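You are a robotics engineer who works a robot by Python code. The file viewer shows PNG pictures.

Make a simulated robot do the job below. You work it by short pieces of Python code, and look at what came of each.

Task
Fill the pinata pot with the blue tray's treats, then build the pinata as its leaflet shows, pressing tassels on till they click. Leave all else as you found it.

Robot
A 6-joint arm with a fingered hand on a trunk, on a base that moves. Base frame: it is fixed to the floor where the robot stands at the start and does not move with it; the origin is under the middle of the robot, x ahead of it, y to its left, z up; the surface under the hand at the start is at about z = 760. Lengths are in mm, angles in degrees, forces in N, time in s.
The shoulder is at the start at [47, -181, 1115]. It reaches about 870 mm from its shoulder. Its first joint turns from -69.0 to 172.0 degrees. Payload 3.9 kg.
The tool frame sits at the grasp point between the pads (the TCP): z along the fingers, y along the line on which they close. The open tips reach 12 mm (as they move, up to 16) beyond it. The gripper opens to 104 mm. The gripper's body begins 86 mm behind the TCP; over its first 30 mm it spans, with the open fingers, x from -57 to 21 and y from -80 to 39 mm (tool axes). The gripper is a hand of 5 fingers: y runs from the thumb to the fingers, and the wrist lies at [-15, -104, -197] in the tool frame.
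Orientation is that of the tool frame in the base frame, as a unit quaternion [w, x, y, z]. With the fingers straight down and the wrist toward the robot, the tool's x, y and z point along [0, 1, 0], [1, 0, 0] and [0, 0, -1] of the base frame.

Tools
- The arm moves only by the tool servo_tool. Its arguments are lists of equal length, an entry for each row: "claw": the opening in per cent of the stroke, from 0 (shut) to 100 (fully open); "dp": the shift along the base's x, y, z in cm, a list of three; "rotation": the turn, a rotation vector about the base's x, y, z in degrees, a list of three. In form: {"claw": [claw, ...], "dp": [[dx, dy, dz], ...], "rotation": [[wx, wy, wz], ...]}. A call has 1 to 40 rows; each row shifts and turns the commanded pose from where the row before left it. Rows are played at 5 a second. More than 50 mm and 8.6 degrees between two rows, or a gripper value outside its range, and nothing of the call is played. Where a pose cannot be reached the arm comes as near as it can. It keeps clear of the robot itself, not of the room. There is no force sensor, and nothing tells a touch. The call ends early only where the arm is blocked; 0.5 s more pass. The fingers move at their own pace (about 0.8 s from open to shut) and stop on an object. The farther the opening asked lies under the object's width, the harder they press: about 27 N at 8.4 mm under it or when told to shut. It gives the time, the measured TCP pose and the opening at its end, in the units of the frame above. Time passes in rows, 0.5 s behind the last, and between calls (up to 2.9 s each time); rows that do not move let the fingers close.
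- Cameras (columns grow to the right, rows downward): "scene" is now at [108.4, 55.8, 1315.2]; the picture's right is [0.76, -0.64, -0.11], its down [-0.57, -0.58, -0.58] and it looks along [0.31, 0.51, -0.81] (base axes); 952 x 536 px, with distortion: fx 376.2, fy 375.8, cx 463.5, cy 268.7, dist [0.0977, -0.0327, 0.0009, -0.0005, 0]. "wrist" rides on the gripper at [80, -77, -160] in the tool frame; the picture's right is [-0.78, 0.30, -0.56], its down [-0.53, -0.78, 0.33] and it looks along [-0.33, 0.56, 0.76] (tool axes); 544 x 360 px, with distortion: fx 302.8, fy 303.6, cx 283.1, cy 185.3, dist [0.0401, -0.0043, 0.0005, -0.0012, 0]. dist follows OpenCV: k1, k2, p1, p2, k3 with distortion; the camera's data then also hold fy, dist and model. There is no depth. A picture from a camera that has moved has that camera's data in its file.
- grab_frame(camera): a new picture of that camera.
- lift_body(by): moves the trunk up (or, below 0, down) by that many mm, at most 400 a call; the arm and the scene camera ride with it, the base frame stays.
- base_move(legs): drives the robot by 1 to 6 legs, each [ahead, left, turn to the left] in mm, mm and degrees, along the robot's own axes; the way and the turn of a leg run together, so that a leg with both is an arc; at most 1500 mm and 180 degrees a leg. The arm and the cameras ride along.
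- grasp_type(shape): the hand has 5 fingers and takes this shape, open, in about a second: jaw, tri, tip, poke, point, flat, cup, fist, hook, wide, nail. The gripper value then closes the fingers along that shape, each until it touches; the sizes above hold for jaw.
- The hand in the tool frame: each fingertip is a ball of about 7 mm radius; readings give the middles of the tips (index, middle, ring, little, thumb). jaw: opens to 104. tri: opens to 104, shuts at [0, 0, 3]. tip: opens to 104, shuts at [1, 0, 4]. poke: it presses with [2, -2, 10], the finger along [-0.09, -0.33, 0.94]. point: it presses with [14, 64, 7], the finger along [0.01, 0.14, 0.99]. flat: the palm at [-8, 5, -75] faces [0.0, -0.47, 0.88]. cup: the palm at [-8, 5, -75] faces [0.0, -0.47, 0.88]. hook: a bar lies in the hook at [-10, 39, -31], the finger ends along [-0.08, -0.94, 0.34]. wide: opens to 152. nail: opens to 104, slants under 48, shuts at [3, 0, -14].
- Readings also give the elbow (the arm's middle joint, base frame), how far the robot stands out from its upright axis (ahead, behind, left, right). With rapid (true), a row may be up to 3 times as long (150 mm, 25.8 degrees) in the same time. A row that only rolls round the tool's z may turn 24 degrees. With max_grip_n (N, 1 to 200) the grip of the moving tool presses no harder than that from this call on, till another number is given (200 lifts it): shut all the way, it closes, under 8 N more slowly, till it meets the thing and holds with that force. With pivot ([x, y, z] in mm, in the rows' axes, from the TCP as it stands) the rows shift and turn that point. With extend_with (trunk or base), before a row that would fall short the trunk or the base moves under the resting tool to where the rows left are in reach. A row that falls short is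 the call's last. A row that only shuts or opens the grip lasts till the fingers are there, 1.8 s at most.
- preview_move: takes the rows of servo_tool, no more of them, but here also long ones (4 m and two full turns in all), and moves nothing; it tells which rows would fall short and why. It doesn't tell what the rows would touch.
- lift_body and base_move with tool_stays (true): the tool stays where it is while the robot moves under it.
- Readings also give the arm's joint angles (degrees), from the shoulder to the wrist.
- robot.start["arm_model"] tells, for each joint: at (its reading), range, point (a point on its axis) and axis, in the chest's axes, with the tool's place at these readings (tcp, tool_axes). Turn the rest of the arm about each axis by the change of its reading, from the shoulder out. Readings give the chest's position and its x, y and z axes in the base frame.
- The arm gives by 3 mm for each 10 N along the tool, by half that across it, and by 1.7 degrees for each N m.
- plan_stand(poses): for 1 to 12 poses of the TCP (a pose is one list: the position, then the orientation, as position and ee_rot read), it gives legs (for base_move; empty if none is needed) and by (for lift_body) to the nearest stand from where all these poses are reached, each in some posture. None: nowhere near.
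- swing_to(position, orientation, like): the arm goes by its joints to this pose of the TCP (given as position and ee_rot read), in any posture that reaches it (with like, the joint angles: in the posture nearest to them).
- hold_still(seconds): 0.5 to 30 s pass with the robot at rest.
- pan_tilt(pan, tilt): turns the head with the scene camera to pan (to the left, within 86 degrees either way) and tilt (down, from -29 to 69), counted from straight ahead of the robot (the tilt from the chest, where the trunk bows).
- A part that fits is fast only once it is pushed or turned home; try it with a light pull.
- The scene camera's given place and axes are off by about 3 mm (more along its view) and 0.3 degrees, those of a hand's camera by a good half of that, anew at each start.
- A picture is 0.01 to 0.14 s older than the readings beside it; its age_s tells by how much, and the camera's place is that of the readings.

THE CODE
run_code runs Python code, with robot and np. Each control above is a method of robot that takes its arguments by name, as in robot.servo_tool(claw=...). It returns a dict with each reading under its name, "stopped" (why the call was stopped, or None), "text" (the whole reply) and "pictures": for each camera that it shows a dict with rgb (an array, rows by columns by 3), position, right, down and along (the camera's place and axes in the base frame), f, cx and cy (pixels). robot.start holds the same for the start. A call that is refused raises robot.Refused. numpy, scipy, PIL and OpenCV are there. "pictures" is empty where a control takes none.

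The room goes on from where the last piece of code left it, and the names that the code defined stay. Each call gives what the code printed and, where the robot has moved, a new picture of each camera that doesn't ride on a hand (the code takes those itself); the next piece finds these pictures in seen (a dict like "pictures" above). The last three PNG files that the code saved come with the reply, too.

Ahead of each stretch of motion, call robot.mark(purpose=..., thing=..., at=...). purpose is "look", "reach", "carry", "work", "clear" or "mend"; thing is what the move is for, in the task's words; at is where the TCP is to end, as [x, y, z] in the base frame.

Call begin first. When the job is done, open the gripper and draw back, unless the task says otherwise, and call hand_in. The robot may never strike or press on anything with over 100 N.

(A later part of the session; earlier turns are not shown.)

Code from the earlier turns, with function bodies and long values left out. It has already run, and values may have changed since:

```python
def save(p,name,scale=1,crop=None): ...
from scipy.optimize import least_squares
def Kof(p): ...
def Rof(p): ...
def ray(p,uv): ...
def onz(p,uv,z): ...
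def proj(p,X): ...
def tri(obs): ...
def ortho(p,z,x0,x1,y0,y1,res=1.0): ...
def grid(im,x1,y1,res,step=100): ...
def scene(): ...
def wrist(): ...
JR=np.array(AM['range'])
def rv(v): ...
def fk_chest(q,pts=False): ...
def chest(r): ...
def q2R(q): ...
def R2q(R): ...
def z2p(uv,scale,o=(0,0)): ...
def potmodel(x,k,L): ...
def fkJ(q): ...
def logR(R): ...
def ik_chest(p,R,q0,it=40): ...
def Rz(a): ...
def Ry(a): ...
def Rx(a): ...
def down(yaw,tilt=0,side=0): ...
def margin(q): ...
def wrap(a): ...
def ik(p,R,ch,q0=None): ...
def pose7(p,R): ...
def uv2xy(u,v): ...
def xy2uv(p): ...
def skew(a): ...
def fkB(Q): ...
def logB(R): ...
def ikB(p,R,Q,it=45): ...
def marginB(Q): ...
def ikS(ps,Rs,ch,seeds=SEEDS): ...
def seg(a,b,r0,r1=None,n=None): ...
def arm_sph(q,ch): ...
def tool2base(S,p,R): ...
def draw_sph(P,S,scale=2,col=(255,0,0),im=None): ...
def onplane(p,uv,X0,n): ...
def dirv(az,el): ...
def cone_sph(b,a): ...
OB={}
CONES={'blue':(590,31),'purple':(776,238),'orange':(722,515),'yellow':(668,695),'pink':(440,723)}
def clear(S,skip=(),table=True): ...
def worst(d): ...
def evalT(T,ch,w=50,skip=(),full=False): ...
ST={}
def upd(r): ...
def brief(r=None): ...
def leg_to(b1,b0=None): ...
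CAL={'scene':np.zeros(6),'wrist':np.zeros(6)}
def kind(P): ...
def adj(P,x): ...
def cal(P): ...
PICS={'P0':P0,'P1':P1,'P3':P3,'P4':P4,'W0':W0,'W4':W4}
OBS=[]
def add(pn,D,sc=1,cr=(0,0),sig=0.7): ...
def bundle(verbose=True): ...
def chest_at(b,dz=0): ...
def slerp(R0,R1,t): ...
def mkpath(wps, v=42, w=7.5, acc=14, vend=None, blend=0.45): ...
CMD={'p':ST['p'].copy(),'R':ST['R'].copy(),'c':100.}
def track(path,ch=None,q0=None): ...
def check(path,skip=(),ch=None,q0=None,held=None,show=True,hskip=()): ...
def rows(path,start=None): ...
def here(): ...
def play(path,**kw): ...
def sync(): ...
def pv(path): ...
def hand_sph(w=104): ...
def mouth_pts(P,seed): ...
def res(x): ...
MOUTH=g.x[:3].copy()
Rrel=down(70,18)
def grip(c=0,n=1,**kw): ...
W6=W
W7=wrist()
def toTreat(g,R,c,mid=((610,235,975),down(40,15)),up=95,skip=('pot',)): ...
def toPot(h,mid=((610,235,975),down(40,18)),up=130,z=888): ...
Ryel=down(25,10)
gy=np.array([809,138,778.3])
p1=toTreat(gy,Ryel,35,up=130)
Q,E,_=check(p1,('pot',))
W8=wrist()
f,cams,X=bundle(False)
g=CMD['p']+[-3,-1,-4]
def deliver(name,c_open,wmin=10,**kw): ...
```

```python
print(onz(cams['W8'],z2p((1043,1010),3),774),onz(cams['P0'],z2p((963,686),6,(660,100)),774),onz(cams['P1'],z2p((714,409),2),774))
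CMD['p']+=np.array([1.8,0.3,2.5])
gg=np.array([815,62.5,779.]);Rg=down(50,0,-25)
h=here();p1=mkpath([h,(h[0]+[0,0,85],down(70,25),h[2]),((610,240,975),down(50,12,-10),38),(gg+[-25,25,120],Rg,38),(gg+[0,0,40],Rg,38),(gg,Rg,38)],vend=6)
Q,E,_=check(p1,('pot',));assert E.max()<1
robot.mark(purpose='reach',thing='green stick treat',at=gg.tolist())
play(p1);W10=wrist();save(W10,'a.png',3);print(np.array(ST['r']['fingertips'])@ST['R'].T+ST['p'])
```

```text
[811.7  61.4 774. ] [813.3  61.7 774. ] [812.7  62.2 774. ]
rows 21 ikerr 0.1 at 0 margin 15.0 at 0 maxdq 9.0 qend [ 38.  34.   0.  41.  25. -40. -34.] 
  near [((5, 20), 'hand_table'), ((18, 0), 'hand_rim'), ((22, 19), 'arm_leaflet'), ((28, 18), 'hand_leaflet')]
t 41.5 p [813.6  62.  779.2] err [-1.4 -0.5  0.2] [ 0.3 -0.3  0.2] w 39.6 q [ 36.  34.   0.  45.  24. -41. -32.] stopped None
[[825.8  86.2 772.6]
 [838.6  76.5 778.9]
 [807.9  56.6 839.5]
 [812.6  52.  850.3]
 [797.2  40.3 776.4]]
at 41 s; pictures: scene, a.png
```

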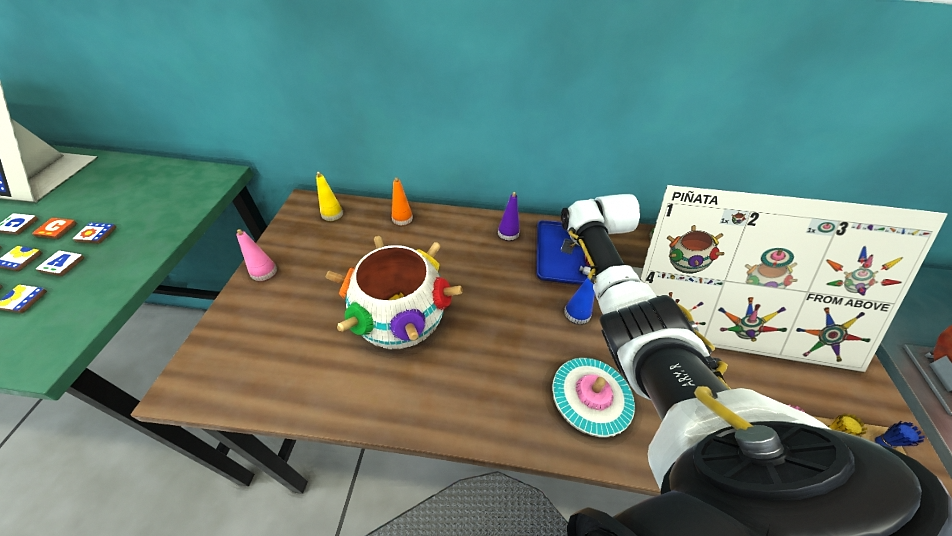

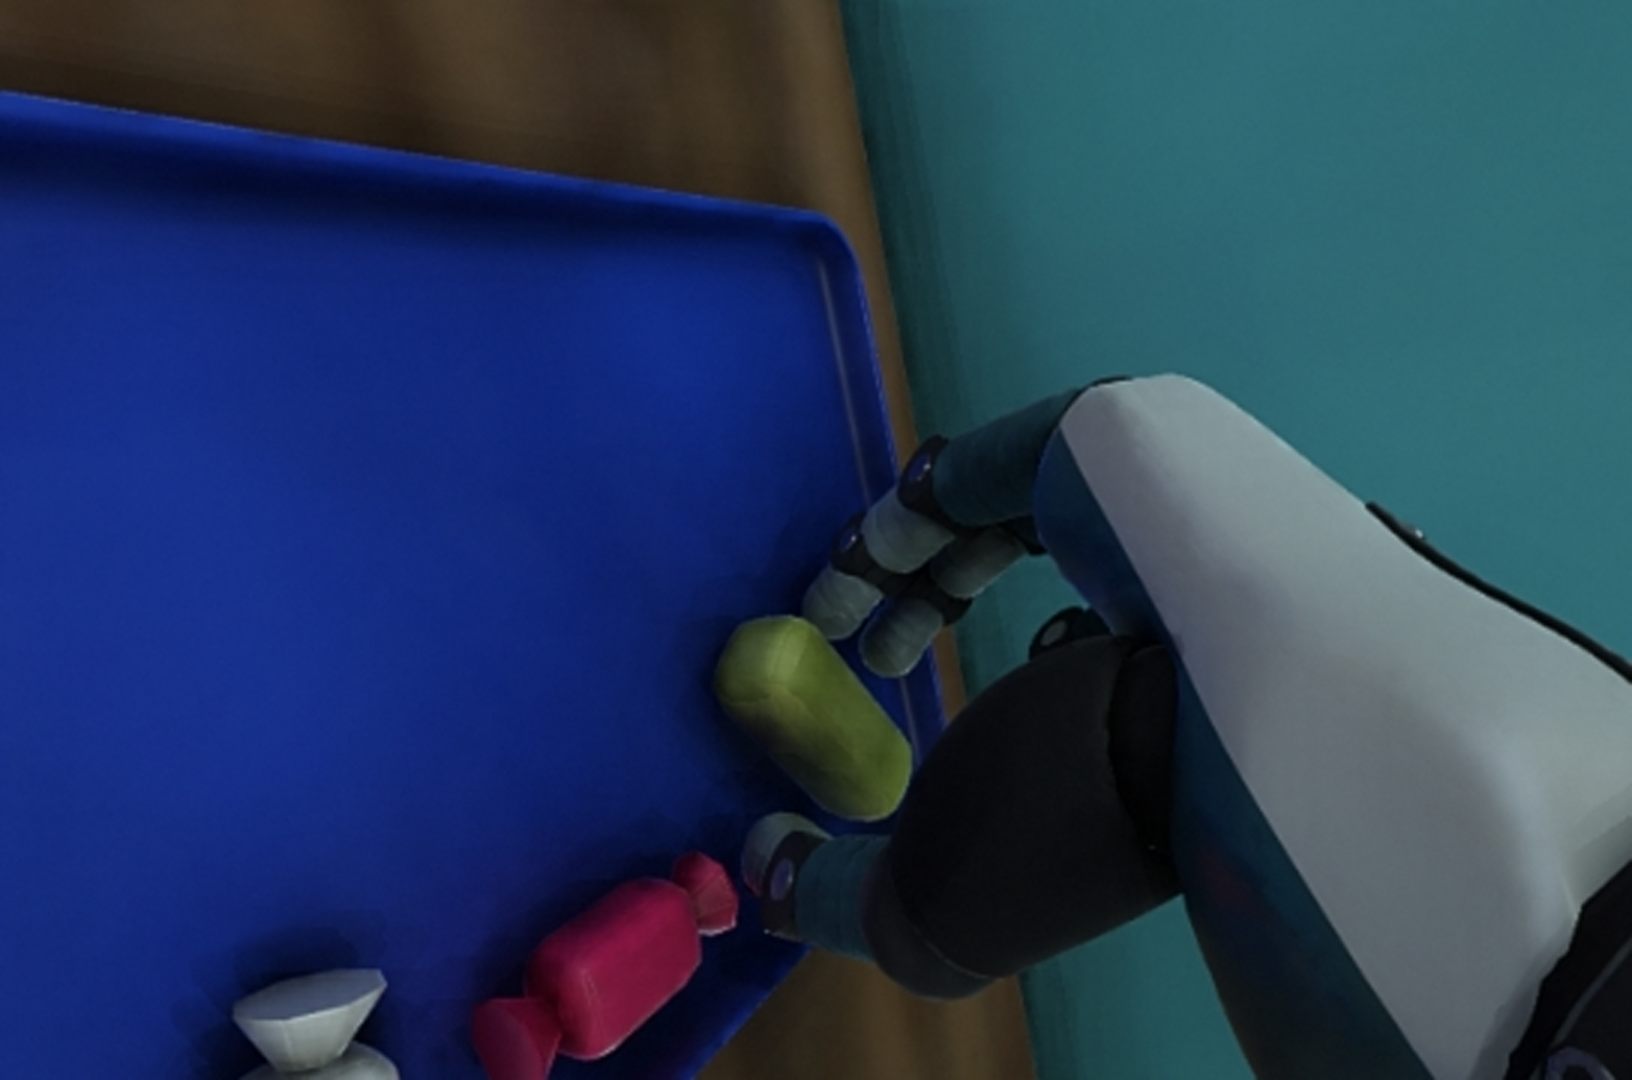

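```python
grip(0,max_grip_n=10);save(wrist(),'a.png',2)
def toPot(h,mid=((610,235,975),down(45,15)),up=(0,0,130),z=888):
    rel=np.array([MOUTH[0]+2,MOUTH[1]+6,z])
    return mkpath([h,(h[0]+np.array(up),h[1],h[2]),(mid[0],mid[1],h[2]),(rel+[0,0,90],down(70,25),h[2]),(rel,Rrel,h[2])],vend=9)
W11=deliver('green stick treat',38,up=(-20,20,125))
```

```text
t 42.8 p [815.8  63.5 780.5] err [0.8 1.  1.5] [ 0.4 -0.4  0.3] w 18.8 q [ 36.  34.   0.  45.  24. -40. -32.] stopped None
rows 20 ikerr 0.0 at 0 margin 14.0 at 16 maxdq 9.0 qend [ 15.  -9.   0. 112.  12. -73. -22.] 
  near [((13, 0), 'hand_table'), ((22, 19), 'hand_rim'), ((24, 0), 'arm_leaflet'), ((30, 0), 'hand_leaflet')]
t 46.8 p [440.5 385.2 931.2] err [-0.5 -1.8 43.2] [ 3.4 -1.3 -0.4] w 17.9 q [ 16.  -9.   0. 118.  12. -76. -21.] stopped None
time_s: 46.8
position: [440.5, 385.2, 931.2]
ee_rot: [0.034, 0.174, 0.967, 0.185]
grip_width: 17.9
shape: tri
fingertips: [[9.2, 15.0, 3.6], [-8.8, 13.8, 3.5], [-24.8, -3.6, -65.5], [-37.0, -5.5, -69.4], [0.0, -18.8, 2.5]]
joint angles: [16.1, -9.3, 0.0, 117.7, 11.9, -76.5, -21.2]
elbow: [161.7, 84.8, 918.2]
out of reach, approached as far as the arm can: row 17 (row 17: the arm would meet the robot's body; short by 5.0 mm and 0.0 degrees)
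joints allow a turn about the tool's z of: [0.0, -80.0]
trunk travel left (down, up): [-335.0, 123.0]
robot x, y, heading: [-21.2, 72.0, 47.9]
stands out: [583.0, 323.0, 284.0, 284.0]
chest position: [-27.5, 59.2, 1230.2]
chest axes: [[0.6728, 0.7386, -0.042], [-0.7392, 0.6735, 0.0018], [0.0296, 0.0298, 0.9991]]
head pan, tilt: [-27.0, 47.0]
Traceback (most recent call last):
  File "code33", line 6, in <module>
    W11=deliver('green stick treat',38,up=(-20,20,125))
  File "code31", line 7, in deliver
    robot.mark(purpose='carry',thing=name,at=p[-1][0].tolist());play(p);W=wrist();save(W,'b.png',2)
                                                                ~~~~^^^
  File "code19", line 59, in play
    print(r['text']);raise RuntimeError('move fell short')
                     ^^^^^^^^^^^^^^^^^^^^^^^^^^^^^^^^^^^^^
RuntimeError: move fell short
at 47 s; pictures: scene, a.png
```

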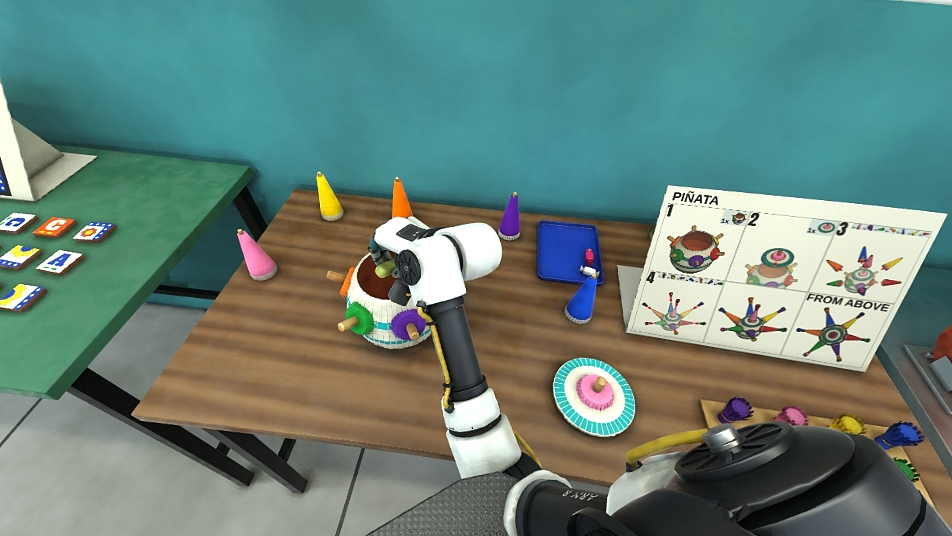

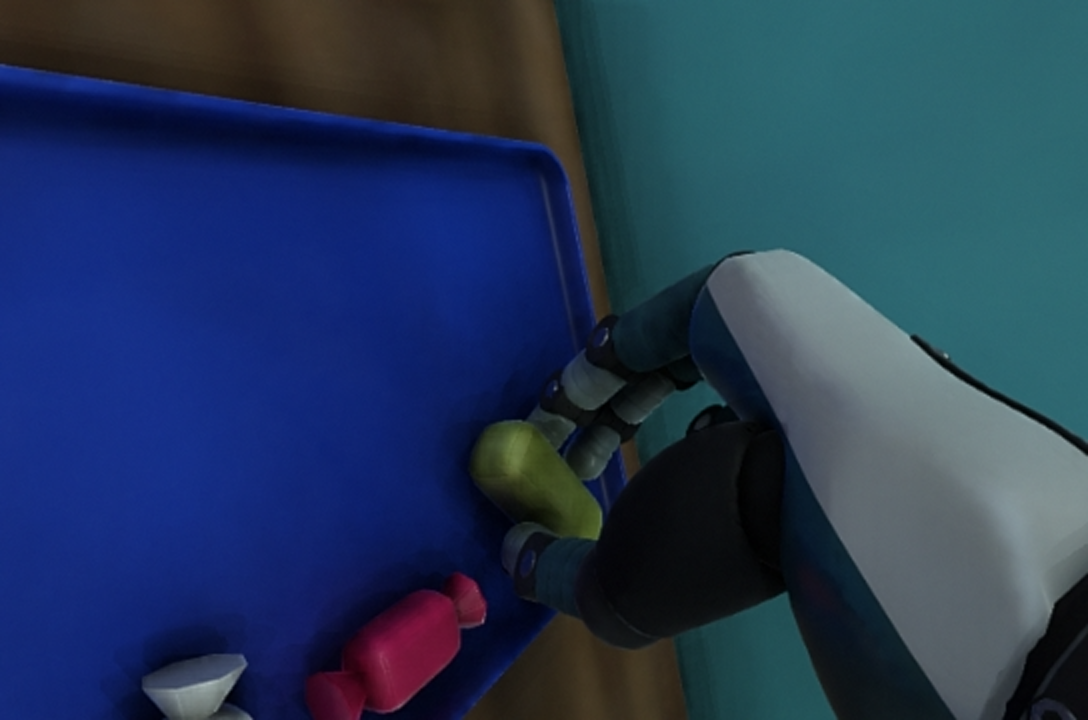

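```python
sync();JR[1,0]=-9
def go(path,skip=(),**kw):
    Q,E,res=check(path,skip);assert E.max()<1.5,'ik'
    o=robot.preview_move(**rows(path[:40]))
    assert 'every row is in reach' in o['text'],o['text']
    return play(path,**kw)
Rrel=down(79,18);rel=np.array([MOUTH[0]+1,MOUTH[1]+6,892])
go(mkpath([here(),(rel,Rrel,0)],vend=9),('pot',))
robot.mark(purpose='clear',thing='green stick treat',at=rel.tolist());grip(38);W11=wrist();save(W11,'a.png',2)
def toPot(h,mid=((610,235,975),down(45,15)),up=(0,0,130),z=890):
    rel=np.array([MOUTH[0]+1,MOUTH[1]+6,z])
    return mkpath([h,(h[0]+np.array(up),h[1],h[2]),(mid[0],mid[1],h[2]),(rel+[0,0,90],down(79,25),h[2]),(rel,Rrel,h[2])],vend=9)
def deliver(name,c_open,wmin=10,path=None,**kw):
    assert ST['w']>wmin
    p=path or toPot(here(),**kw)
    robot.mark(purpose='carry',thing=name,at=p[-1][0].tolist());go(p,('pot',));W=wrist();save(W,'b.png',2)
    assert ST['w']>wmin
    robot.mark(purpose='clear',thing=name,at=p[-1][0].tolist());grip(c_open);save(wrist(),'c.png',2);return W
PICS['W10']=W10
add('W10',{'pB':(710,890),'pC':(613,968),'wA':(310,995)},3,sig=1.5)
f,cams,X=bundle(False);print(f.x[:19].round(2).tolist());print({n:X[n] for n in ('pA','pB','pC','wA')})
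# tray's right rim
for z in (770,773,776):
    print(z,onz(cams['W5'],z2p([(932,640),(915,760)],3),z),onz(cams['P0'],z2p([(1140,790),(1075,985)],6,(660,100)),z),onz(cams['W10'],z2p([(800,960),(700,1072)],3),z))
```

```text
rows 5 ikerr 0.0 at 4 margin 1.0 at 0 maxdq 3.0 qend [ 17.  -3.   0. 111.  24. -77. -27.] 
  near [((25, 4), 'hand_rim')]
t 48.2 p [439.7 389.3 893.8] err [-0.3  2.3  1.8] [-0.2  0.3  0.1] w 17.2 q [ 17.  -4.   0. 112.  23. -78. -27.] stopped None
t 49.8 p [439.9 389.2 894. ] err [-0.1  2.2  2. ] [-0.2  0.4  0. ] w 39.5 q [ 17.  -4.   0. 112.  23. -78. -26.] stopped None
[436.66, 379.37, 831.81, 222.93, 24.61, 138.78, 108.43, -2.08, -1.06, -7.31, -0.03, 0.03, -0.04, -0.68, 2.82, 2.16, -0.1, 0.07, 0.08]
{'pA': array([738.5,  30.3, 771.4]), 'pB': array([775.4,  39.2, 774.5]), 'pC': array([755.8,  34.1, 772.6]), 'wA': array([710.9,  48.1, 772.6])}
770 [[820.8  19.4 770. ]
 [771.8   7.2 770. ]] [[808.3  16.6 770. ]
 [733.5  -0.3 770. ]] [[805.5  15.5 770. ]
 [775.2   8.  770. ]]
773 [[818.5  21.  773. ]
 [770.1   9.  773. ]] [[804.5  16.8 773. ]
 [730.1  -0.  773. ]] [[801.6  17.4 773. ]
 [772.1  10.1 773. ]]
776 [[816.3  22.6 776. ]
 [768.4  10.7 776. ]] [[800.7  17.  776. ]
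 [726.6   0.3 776. ]] [[797.8  19.3 776. ]
 [769.1  12.2 776. ]]
at 50 s; pictures: scene, a.png
```

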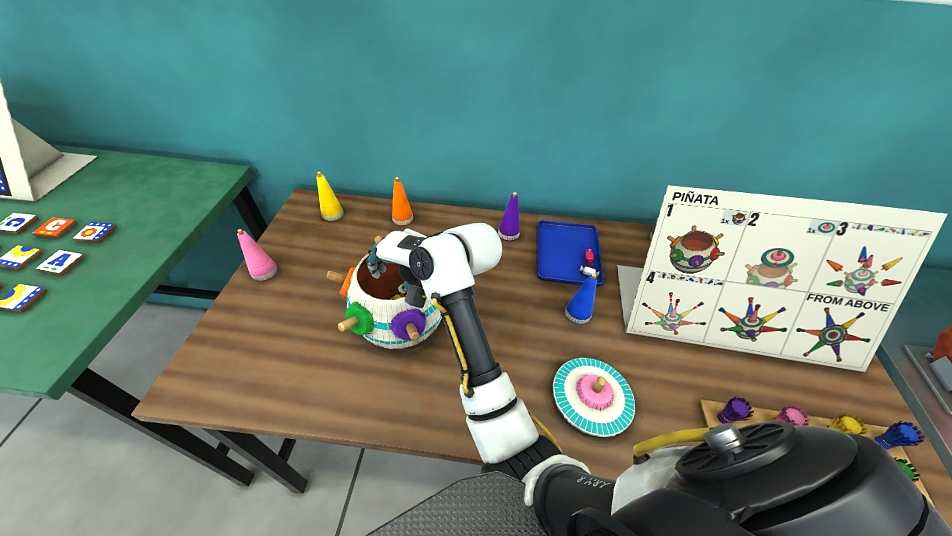

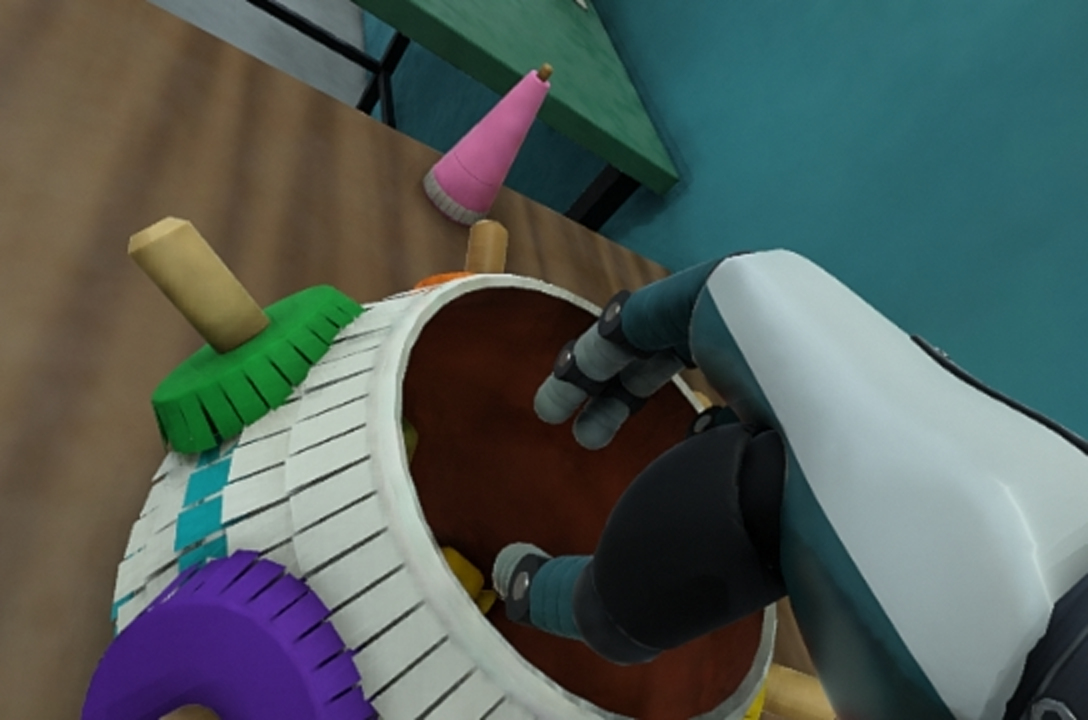

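```python
CAL['scene']=f.x[7:13].copy();CAL['wrist']=f.x[13:19].copy()
CMD['p']+=np.array([0,1.5,1.5])
Rp=down(-76.5,7,-10);gp=np.array([755,37.5,777.5]);print(Rp[:,2].round(2).tolist())
h=here();p1=mkpath([h,(h[0]+[0,0,85],down(75,25),h[2]),((600,250,970),down(20,15),30),((735,85,900),down(-50,10,-12),30),(gp+[0,0,75],Rp,29),(gp+[0,0,28],Rp,29)],vend=8,w=8.2)
Q,E,_=check(p1,('pot',));pv(p1)
check(mkpath([p1[-1],(gp,Rp,29)]),q0=Q[-1]);
```

```text
[-0.14, -0.16, -0.98]
rows 26 ikerr 127.7 at 25 margin 0.0 at 20 maxdq 17.0 qend [ 66.  23.   0.  14. -31. -80. 108.] 
  near [((15, 25), 'hand_wall'), ((18, 0), 'hand_rim'), ((33, 25), 'hand_table')]
preview: would fall short: row 22, 23, 24, 26 (row 22: the arm is stretched; short by 19.0 mm and 7.0 degrees; the last pose is in reach with the trunk moved by -200.0 mm; with extend_with the robot looks for a place from which the rows are in reach)
fingertips at the last pose, as now bent (base frame): [[770.0, 11.0, 803.0], [752.0, 8.0, 806.0], [738.0, 45.0, 864.0], [727.0, 46.0, 871.0], [748.0, 63.0, 799.0]]
rows 3 ikerr 138.0 at 2 margin 0.0 at 0 maxdq 2.0 qend [ 64.  23.   0.  14. -31. -77. 110.] 
  near [((5, 2), 'hand_table'), ((15, 2), 'hand_wall')]
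at 50 s; pictures: scene
```

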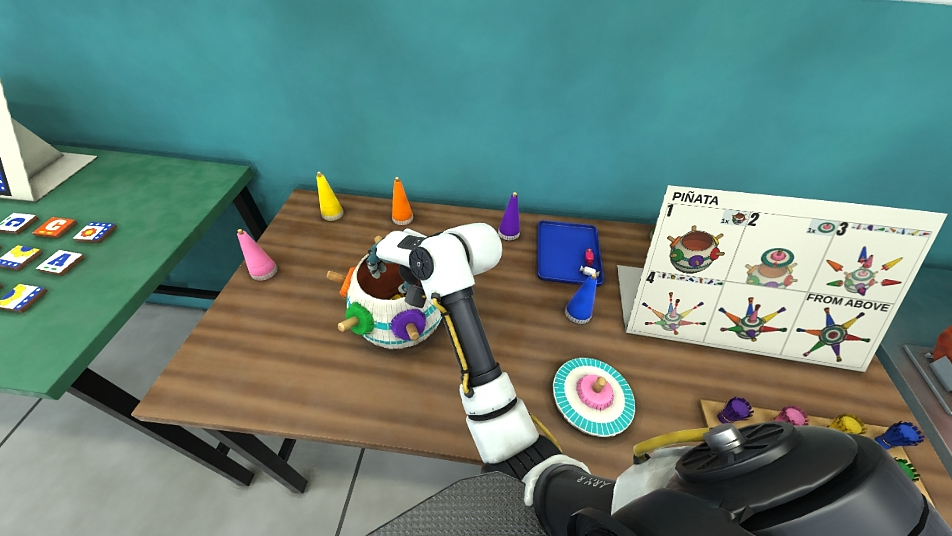

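```python
Rp=down(-75,7,16);gp=np.array([754.5,37.5,778]);print(Rp[:,2].round(2).tolist())
h=here();p1=mkpath([h,(h[0]+[0,0,85],down(75,25),h[2]),((600,250,970),down(20,18,5),30),((725,85,895),down(-50,12,18),30),(gp+[0,0,75],Rp,29),(gp+[0,0,28],Rp,29)],vend=8,w=8.2)
Q,E,_=check(p1,('pot',))
Q,E,_=check(mkpath([p1[-1],(gp,Rp,29)]),q0=Q[-1]);assert E.max()<1
robot.mark(purpose='reach',thing='pink candy',at=gp.tolist())
go(p1,('pot',));W12=wrist();save(W12,'a.png',3);print(np.array(ST['r']['fingertips'])@ST['R'].T+ST['p'])
```

```text
[0.3, -0.04, -0.95]
rows 25 ikerr 0.1 at 0 margin 5.0 at 2 maxdq 9.0 qend [ 40.  23.   0.  40. -29. -82. 117.] 
  near [((18, 0), 'hand_rim'), ((33, 24), 'hand_table'), ((41, 21), 'hand_leaflet')]
rows 3 ikerr 0.0 at 1 margin 17.0 at 2 maxdq 5.0 qend [ 42.  22.   0.  31. -31. -76. 121.] 
  near [((5, 2), 'hand_table')]
rows 25 ikerr 0.1 at 0 margin 5.0 at 2 maxdq 9.0 qend [ 40.  23.   0.  40. -29. -82. 117.] 
  near [((18, 0), 'hand_rim'), ((33, 24), 'hand_table'), ((41, 21), 'hand_leaflet')]
t 55.1 p [755.1  36.6 804.7] err [ 0.6 -0.9 -1.3] [0.1 0.1 0.2] w 31.8 q [ 39.  23.   0.  43. -28. -83. 116.] stopped None
[[769.8  17.8 805.9]
 [753.9  12.8 800.5]
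 [713.8  38.2 849.6]
 [702.2  36.4 852.1]
 [749.3  58.6 799.7]]
at 55 s; pictures: scene, a.png
```

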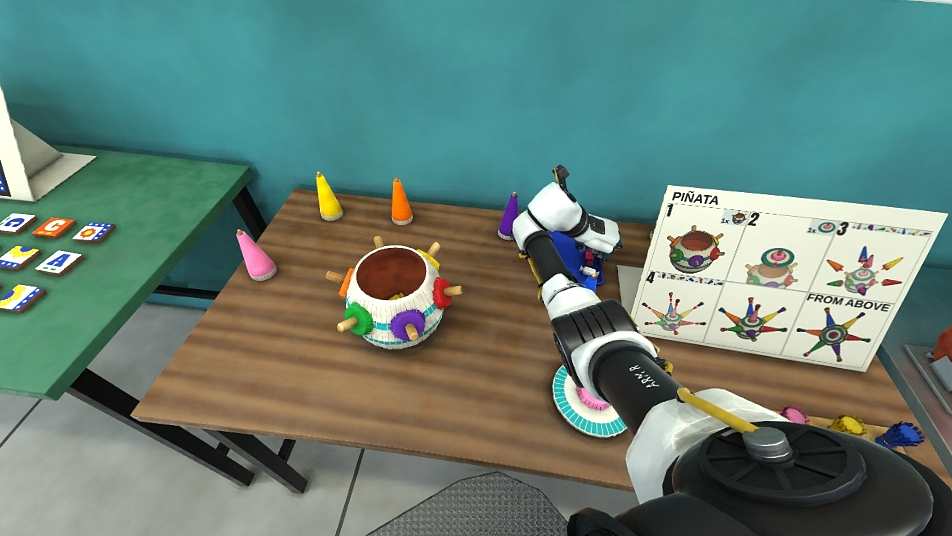

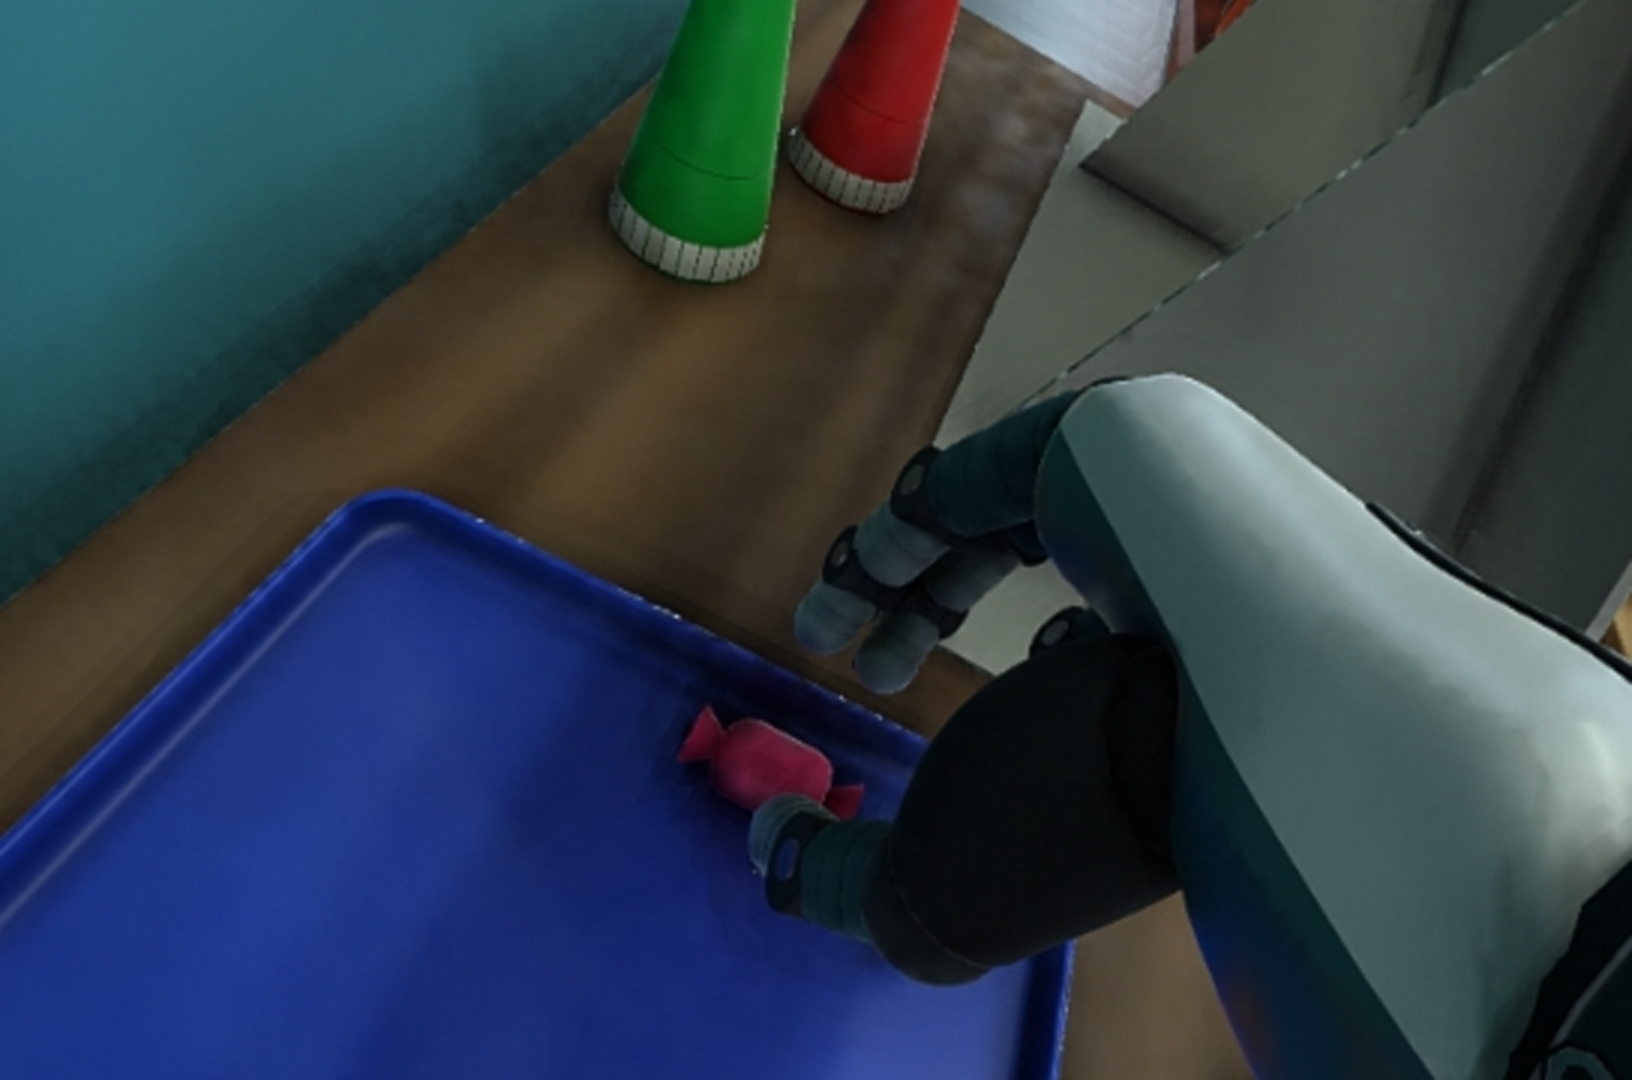

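```python
c=cal(W12)
def circ_on(c,pts,z,r=None):
    A=onz(c,pts,z)[:,:2];g=least_squares(lambda x:np.linalg.norm(A-x[:2],axis=1)-(r or x[2]),[*(A.mean(0)+(A.mean(0)-c['position'][:2])*0.05),26]);return g.x
print('green',circ_on(c,z2p([(611,222),(640,259),(680,279),(720,284),(755,270)],3),761,27),'red',circ_on(c,z2p([(791,163),(820,195),(855,211),(885,213),(905,203)],3),761,27))
print('purple',circ_on(cal(W8),z2p([(171,415),(215,487),(290,540),(370,557),(440,548),(490,518)],3),761))
print('leaflet base',onz(c,z2p([(1088,100),(935,440),(1085,165),(1225,255)],3),762))
print('candy',onz(c,z2p([(692,735),(770,765),(855,803)],3),772.5),'rim',onz(c,z2p([(700,628),(880,718)],3),774))
save(ortho(c,774,690,820,-20,110,0.125),'a.png')
```

```text
green [ 896.9 -119.1   26. ] red [ 882.8 -217.8   26. ]
purple [778.8 241.8  28.7]
leaflet base [[ 838.7 -435.6  762. ]
 [ 778.4 -106.3  762. ]
 [ 812.  -360.9  762. ]
 [ 723.9 -368.7  762. ]]
candy [[776.3  43.1 772.5]
 [757.6  37.1 772.5]
 [736.1  31.4 772.5]] rim [[791.8  19.9 774. ]
 [742.3   8.8 774. ]]
at 55 s; pictures: a.png
```

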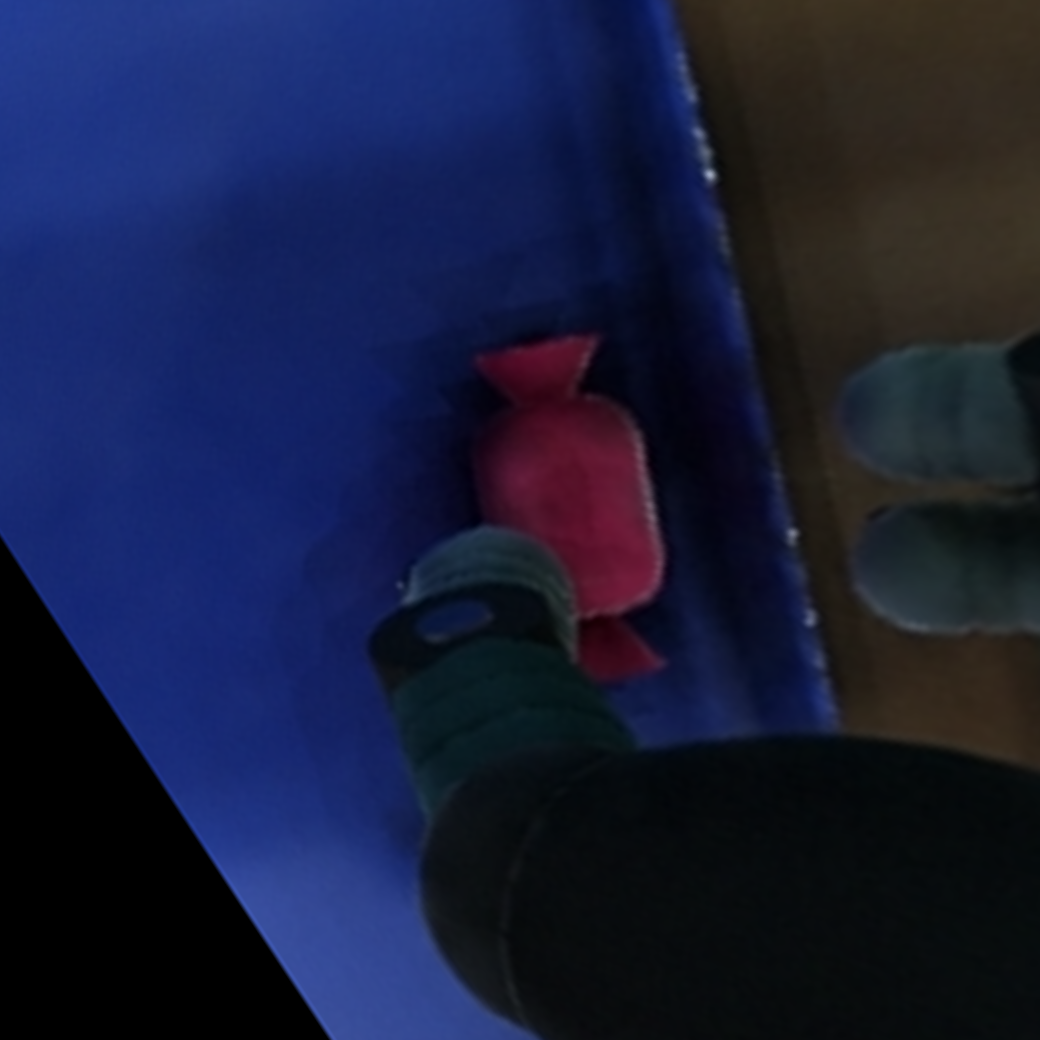

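```python
PICS['W12']=W12
add('W12',{'pB':(691,735),'pC':(770,765),'pA':(857,804)},3,sig=1)
f,cams,X=bundle(False);print(f.x[:19].round(2).tolist());print({n:X[n] for n in ('pA','pB','pC','wA')})
pn=sorted({o[0] for o in OBS})
for i,p in enumerate(pn): print(p,f.x[19+6*i:25+6*i].round(2).tolist())
for z in (769,772,775):
    print(z,onz(cams['W5'],z2p([(932,640),(915,760)],3),z).ravel(),onz(cams['P0'],z2p([(1140,790),(1075,985)],6,(660,100)),z).ravel(),onz(cams['W12'],z2p([(700,626),(880,716)],3),z).ravel())
ft=np.array(ST['r']['fingertips'])@ST['R'].T+ST['p'];save(draw_sph(adj(W12,f.x[13:19]),np.c_[ft,np.full(5,7)],5),'b.png',1,(1000,800,1800,1700));save(draw_sph(W12,np.c_[ft,np.full(5,7)],5),'c.png',1,(1000,800,1800,1700))
```

```text
[436.95, 380.61, 831.46, 222.97, 24.55, 138.92, 108.53, -2.55, -1.31, -7.24, -0.04, 0.06, -0.01, -0.95, 1.86, 2.92, -0.14, 0.09, 0.11]
{'pA': array([737.2,  31.6, 773.7]), 'pB': array([777.7,  40.1, 772.2]), 'pC': array([758.4,  34.1, 769.6]), 'wA': array([711.8,  49. , 771.9])}
P0 [-0.13, -0.0, -0.12, -0.0, 0.02, -0.01]
P1 [0.17, 0.06, -0.09, 0.03, -0.04, -0.02]
P3 [-0.21, -0.17, 0.05, -0.04, 0.03, 0.0]
P4 [0.08, 0.06, 0.1, 0.01, -0.01, 0.03]
W0 [-0.05, -0.24, 0.0, -0.02, -0.0, -0.03]
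W10 [0.09, -0.04, 0.05, -0.01, -0.0, 0.0]
W12 [0.13, -0.2, 0.09, -0.01, -0.01, -0.01]
W4 [-0.2, 0.1, -0.16, 0.0, 0.02, 0.03]
W5 [-0.33, -0.32, -0.23, -0.03, 0.02, -0.0]
W6 [-0.39, 0.06, 0.05, 0.01, 0.03, 0.01]
W7 [0.54, 0.47, 0.39, 0.01, -0.03, 0.02]
W8 [0.15, 0.44, -0.05, 0.02, -0.01, -0.0]
769 [822.1  20.2 769.  773.1   7.9 769. ] [810.   17.5 769.  734.9   0.5 769. ] [794.   15.  769.  743.1   3.6 769. ]
772 [819.9  21.8 772.  771.4   9.7 772. ] [806.1  17.7 772.  731.5   0.8 772. ] [793.5  16.9 772.  743.4   5.7 772. ]
775 [817.7  23.4 775.  769.7  11.5 775. ] [802.3  17.9 775.  728.1   1.1 775. ] [792.9  18.8 775.  743.6   7.7 775. ]
at 55 s; pictures: b.png, c.png
```

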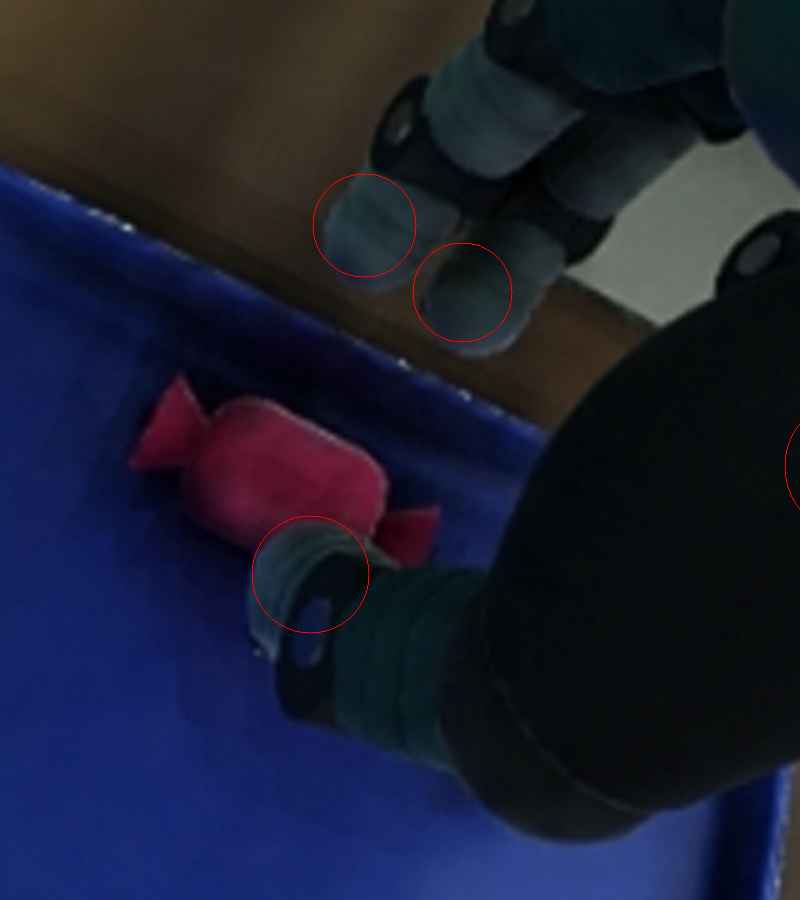

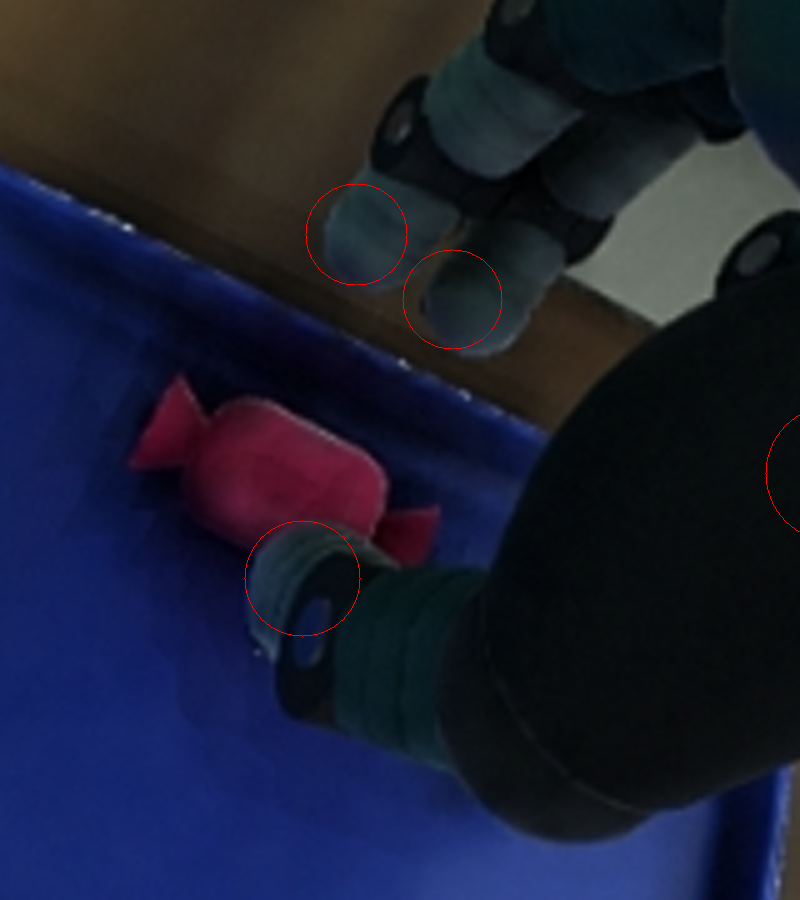

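```python
CAL['scene']=f.x[7:13].copy();CAL['wrist']=f.x[13:19].copy()
CONES['green']=np.array([897,-120.]);CONES['red']=np.array([883,-219.])
for n in ('green','red'): OB['cone_'+n]=cone_sph((*CONES[n],762),(0,0,1))
CMD['p']+=np.array([0.6,-0.9,-1.0])
p=[(np.array([755,38,795.]),Rp,29),(np.array([754.6,39,786.]),Rp,29),(np.array([754.3,40.5,781.]),Rp,29),(np.array([753.8,43,777.5]),Rp,29)]
play(p+[(p[-1][0],Rp,0)],max_grip_n=10);save(wrist(),'a.png',3);print(np.array(ST['r']['fingertips'])@ST['R'].T+ST['p'])
```

```text
t 57.8 p [754.8  43.  777.8] err [1.  0.  0.3] [0.1 0.1 0.2] w 14.3 q [ 41.  22.   0.  35. -30. -78. 120.] stopped None
[[767.5  34.2 777.8]
 [751.2  29.  773.1]
 [712.7  45.1 827.1]
 [700.   43.2 829.6]
 [751.9  58.  772.4]]
at 58 s; pictures: scene, a.png
```

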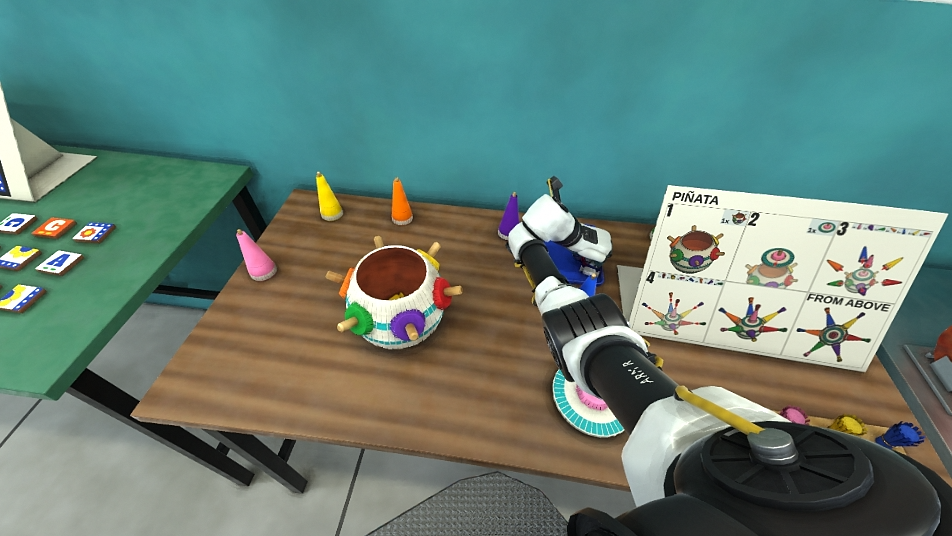

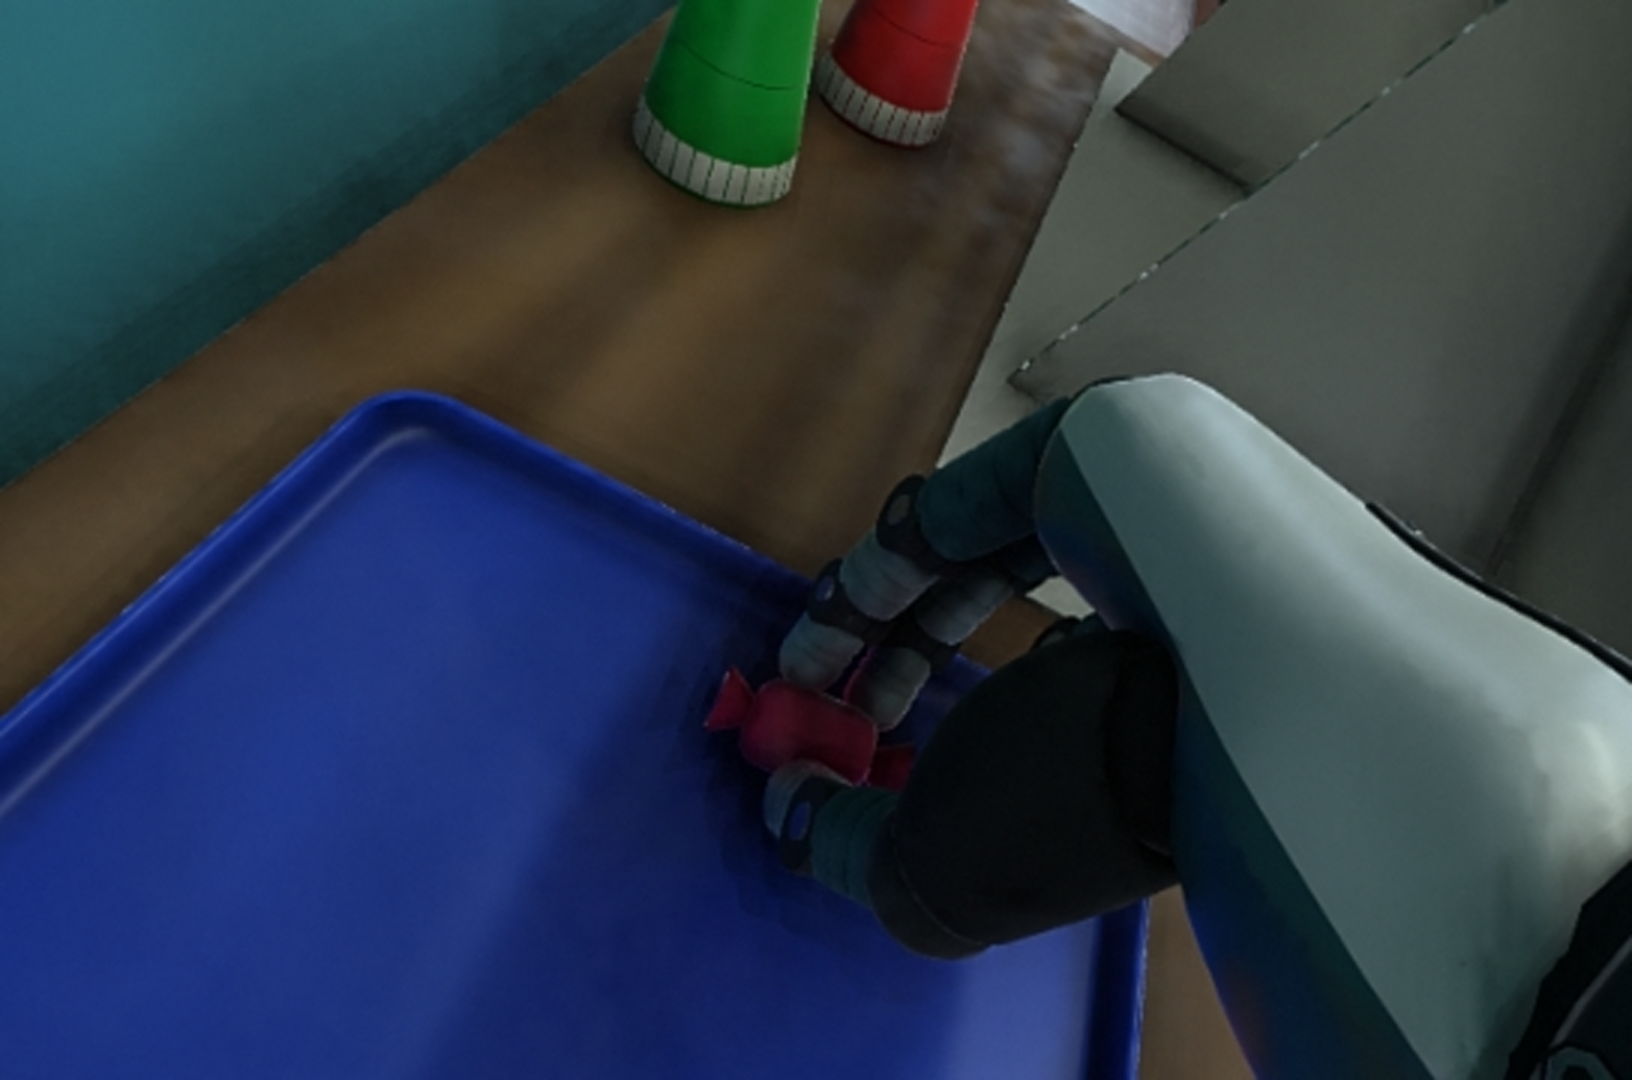

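```python
W13=wrist()
rel=np.array([MOUTH[0]+1,MOUTH[1]+5,890]);robot.mark(purpose='carry',thing='pink candy',at=rel.tolist())
h=here();go(mkpath([h,(h[0]+[0,0,50],Rp,0),(np.array([745,62,890]),down(-66,12,18),0)],acc=10));W14=wrist();save(W14,'a.png',3)
assert ST['w']>10
p=mkpath([here(),((690,125,945),down(-30,15,12),0),((590,260,975),down(25,18,3),0),(rel+[0,0,90],down(75,25),0),(rel,Rrel,0)],vend=9,w=8.2)
W15=deliver('pink candy',34,path=p)
```

```text
rows 7 ikerr 0.1 at 6 margin 20.0 at 0 maxdq 8.0 qend [ 34.  23.   0.  64. -32. -91. 104.] 
  near [((10, 0), 'hand_table')]
t 59.7 p [744.8  62.1 890.2] err [-0.2  0.1  0.2] [-0.1 -0.   0.3] w 14.3 q [ 34.  23.   0.  65. -32. -92. 103.] stopped None
rows 22 ikerr 0.0 at 21 margin 5.0 at 18 maxdq 8.0 qend [ 16.  -3.   0. 111.  23. -77. -27.] 
  near [((24, 21), 'hand_rim')]
t 64.4 p [439.2 385.4 891.4] err [-0.8 -0.6  1.4] [ 0.3 -0.  -0.1] w 14.3 q [ 16.  -3.   0. 112.  23. -77. -27.] stopped None
t 65.8 p [439.1 386.2 890.8] err [-0.9  0.2  0.8] [ 0.3 -0.  -0.1] w 36.5 q [ 16.  -3.   0. 112.  23. -77. -27.] stopped None
at 66 s; pictures: scene, a.png, b.png, c.png
```

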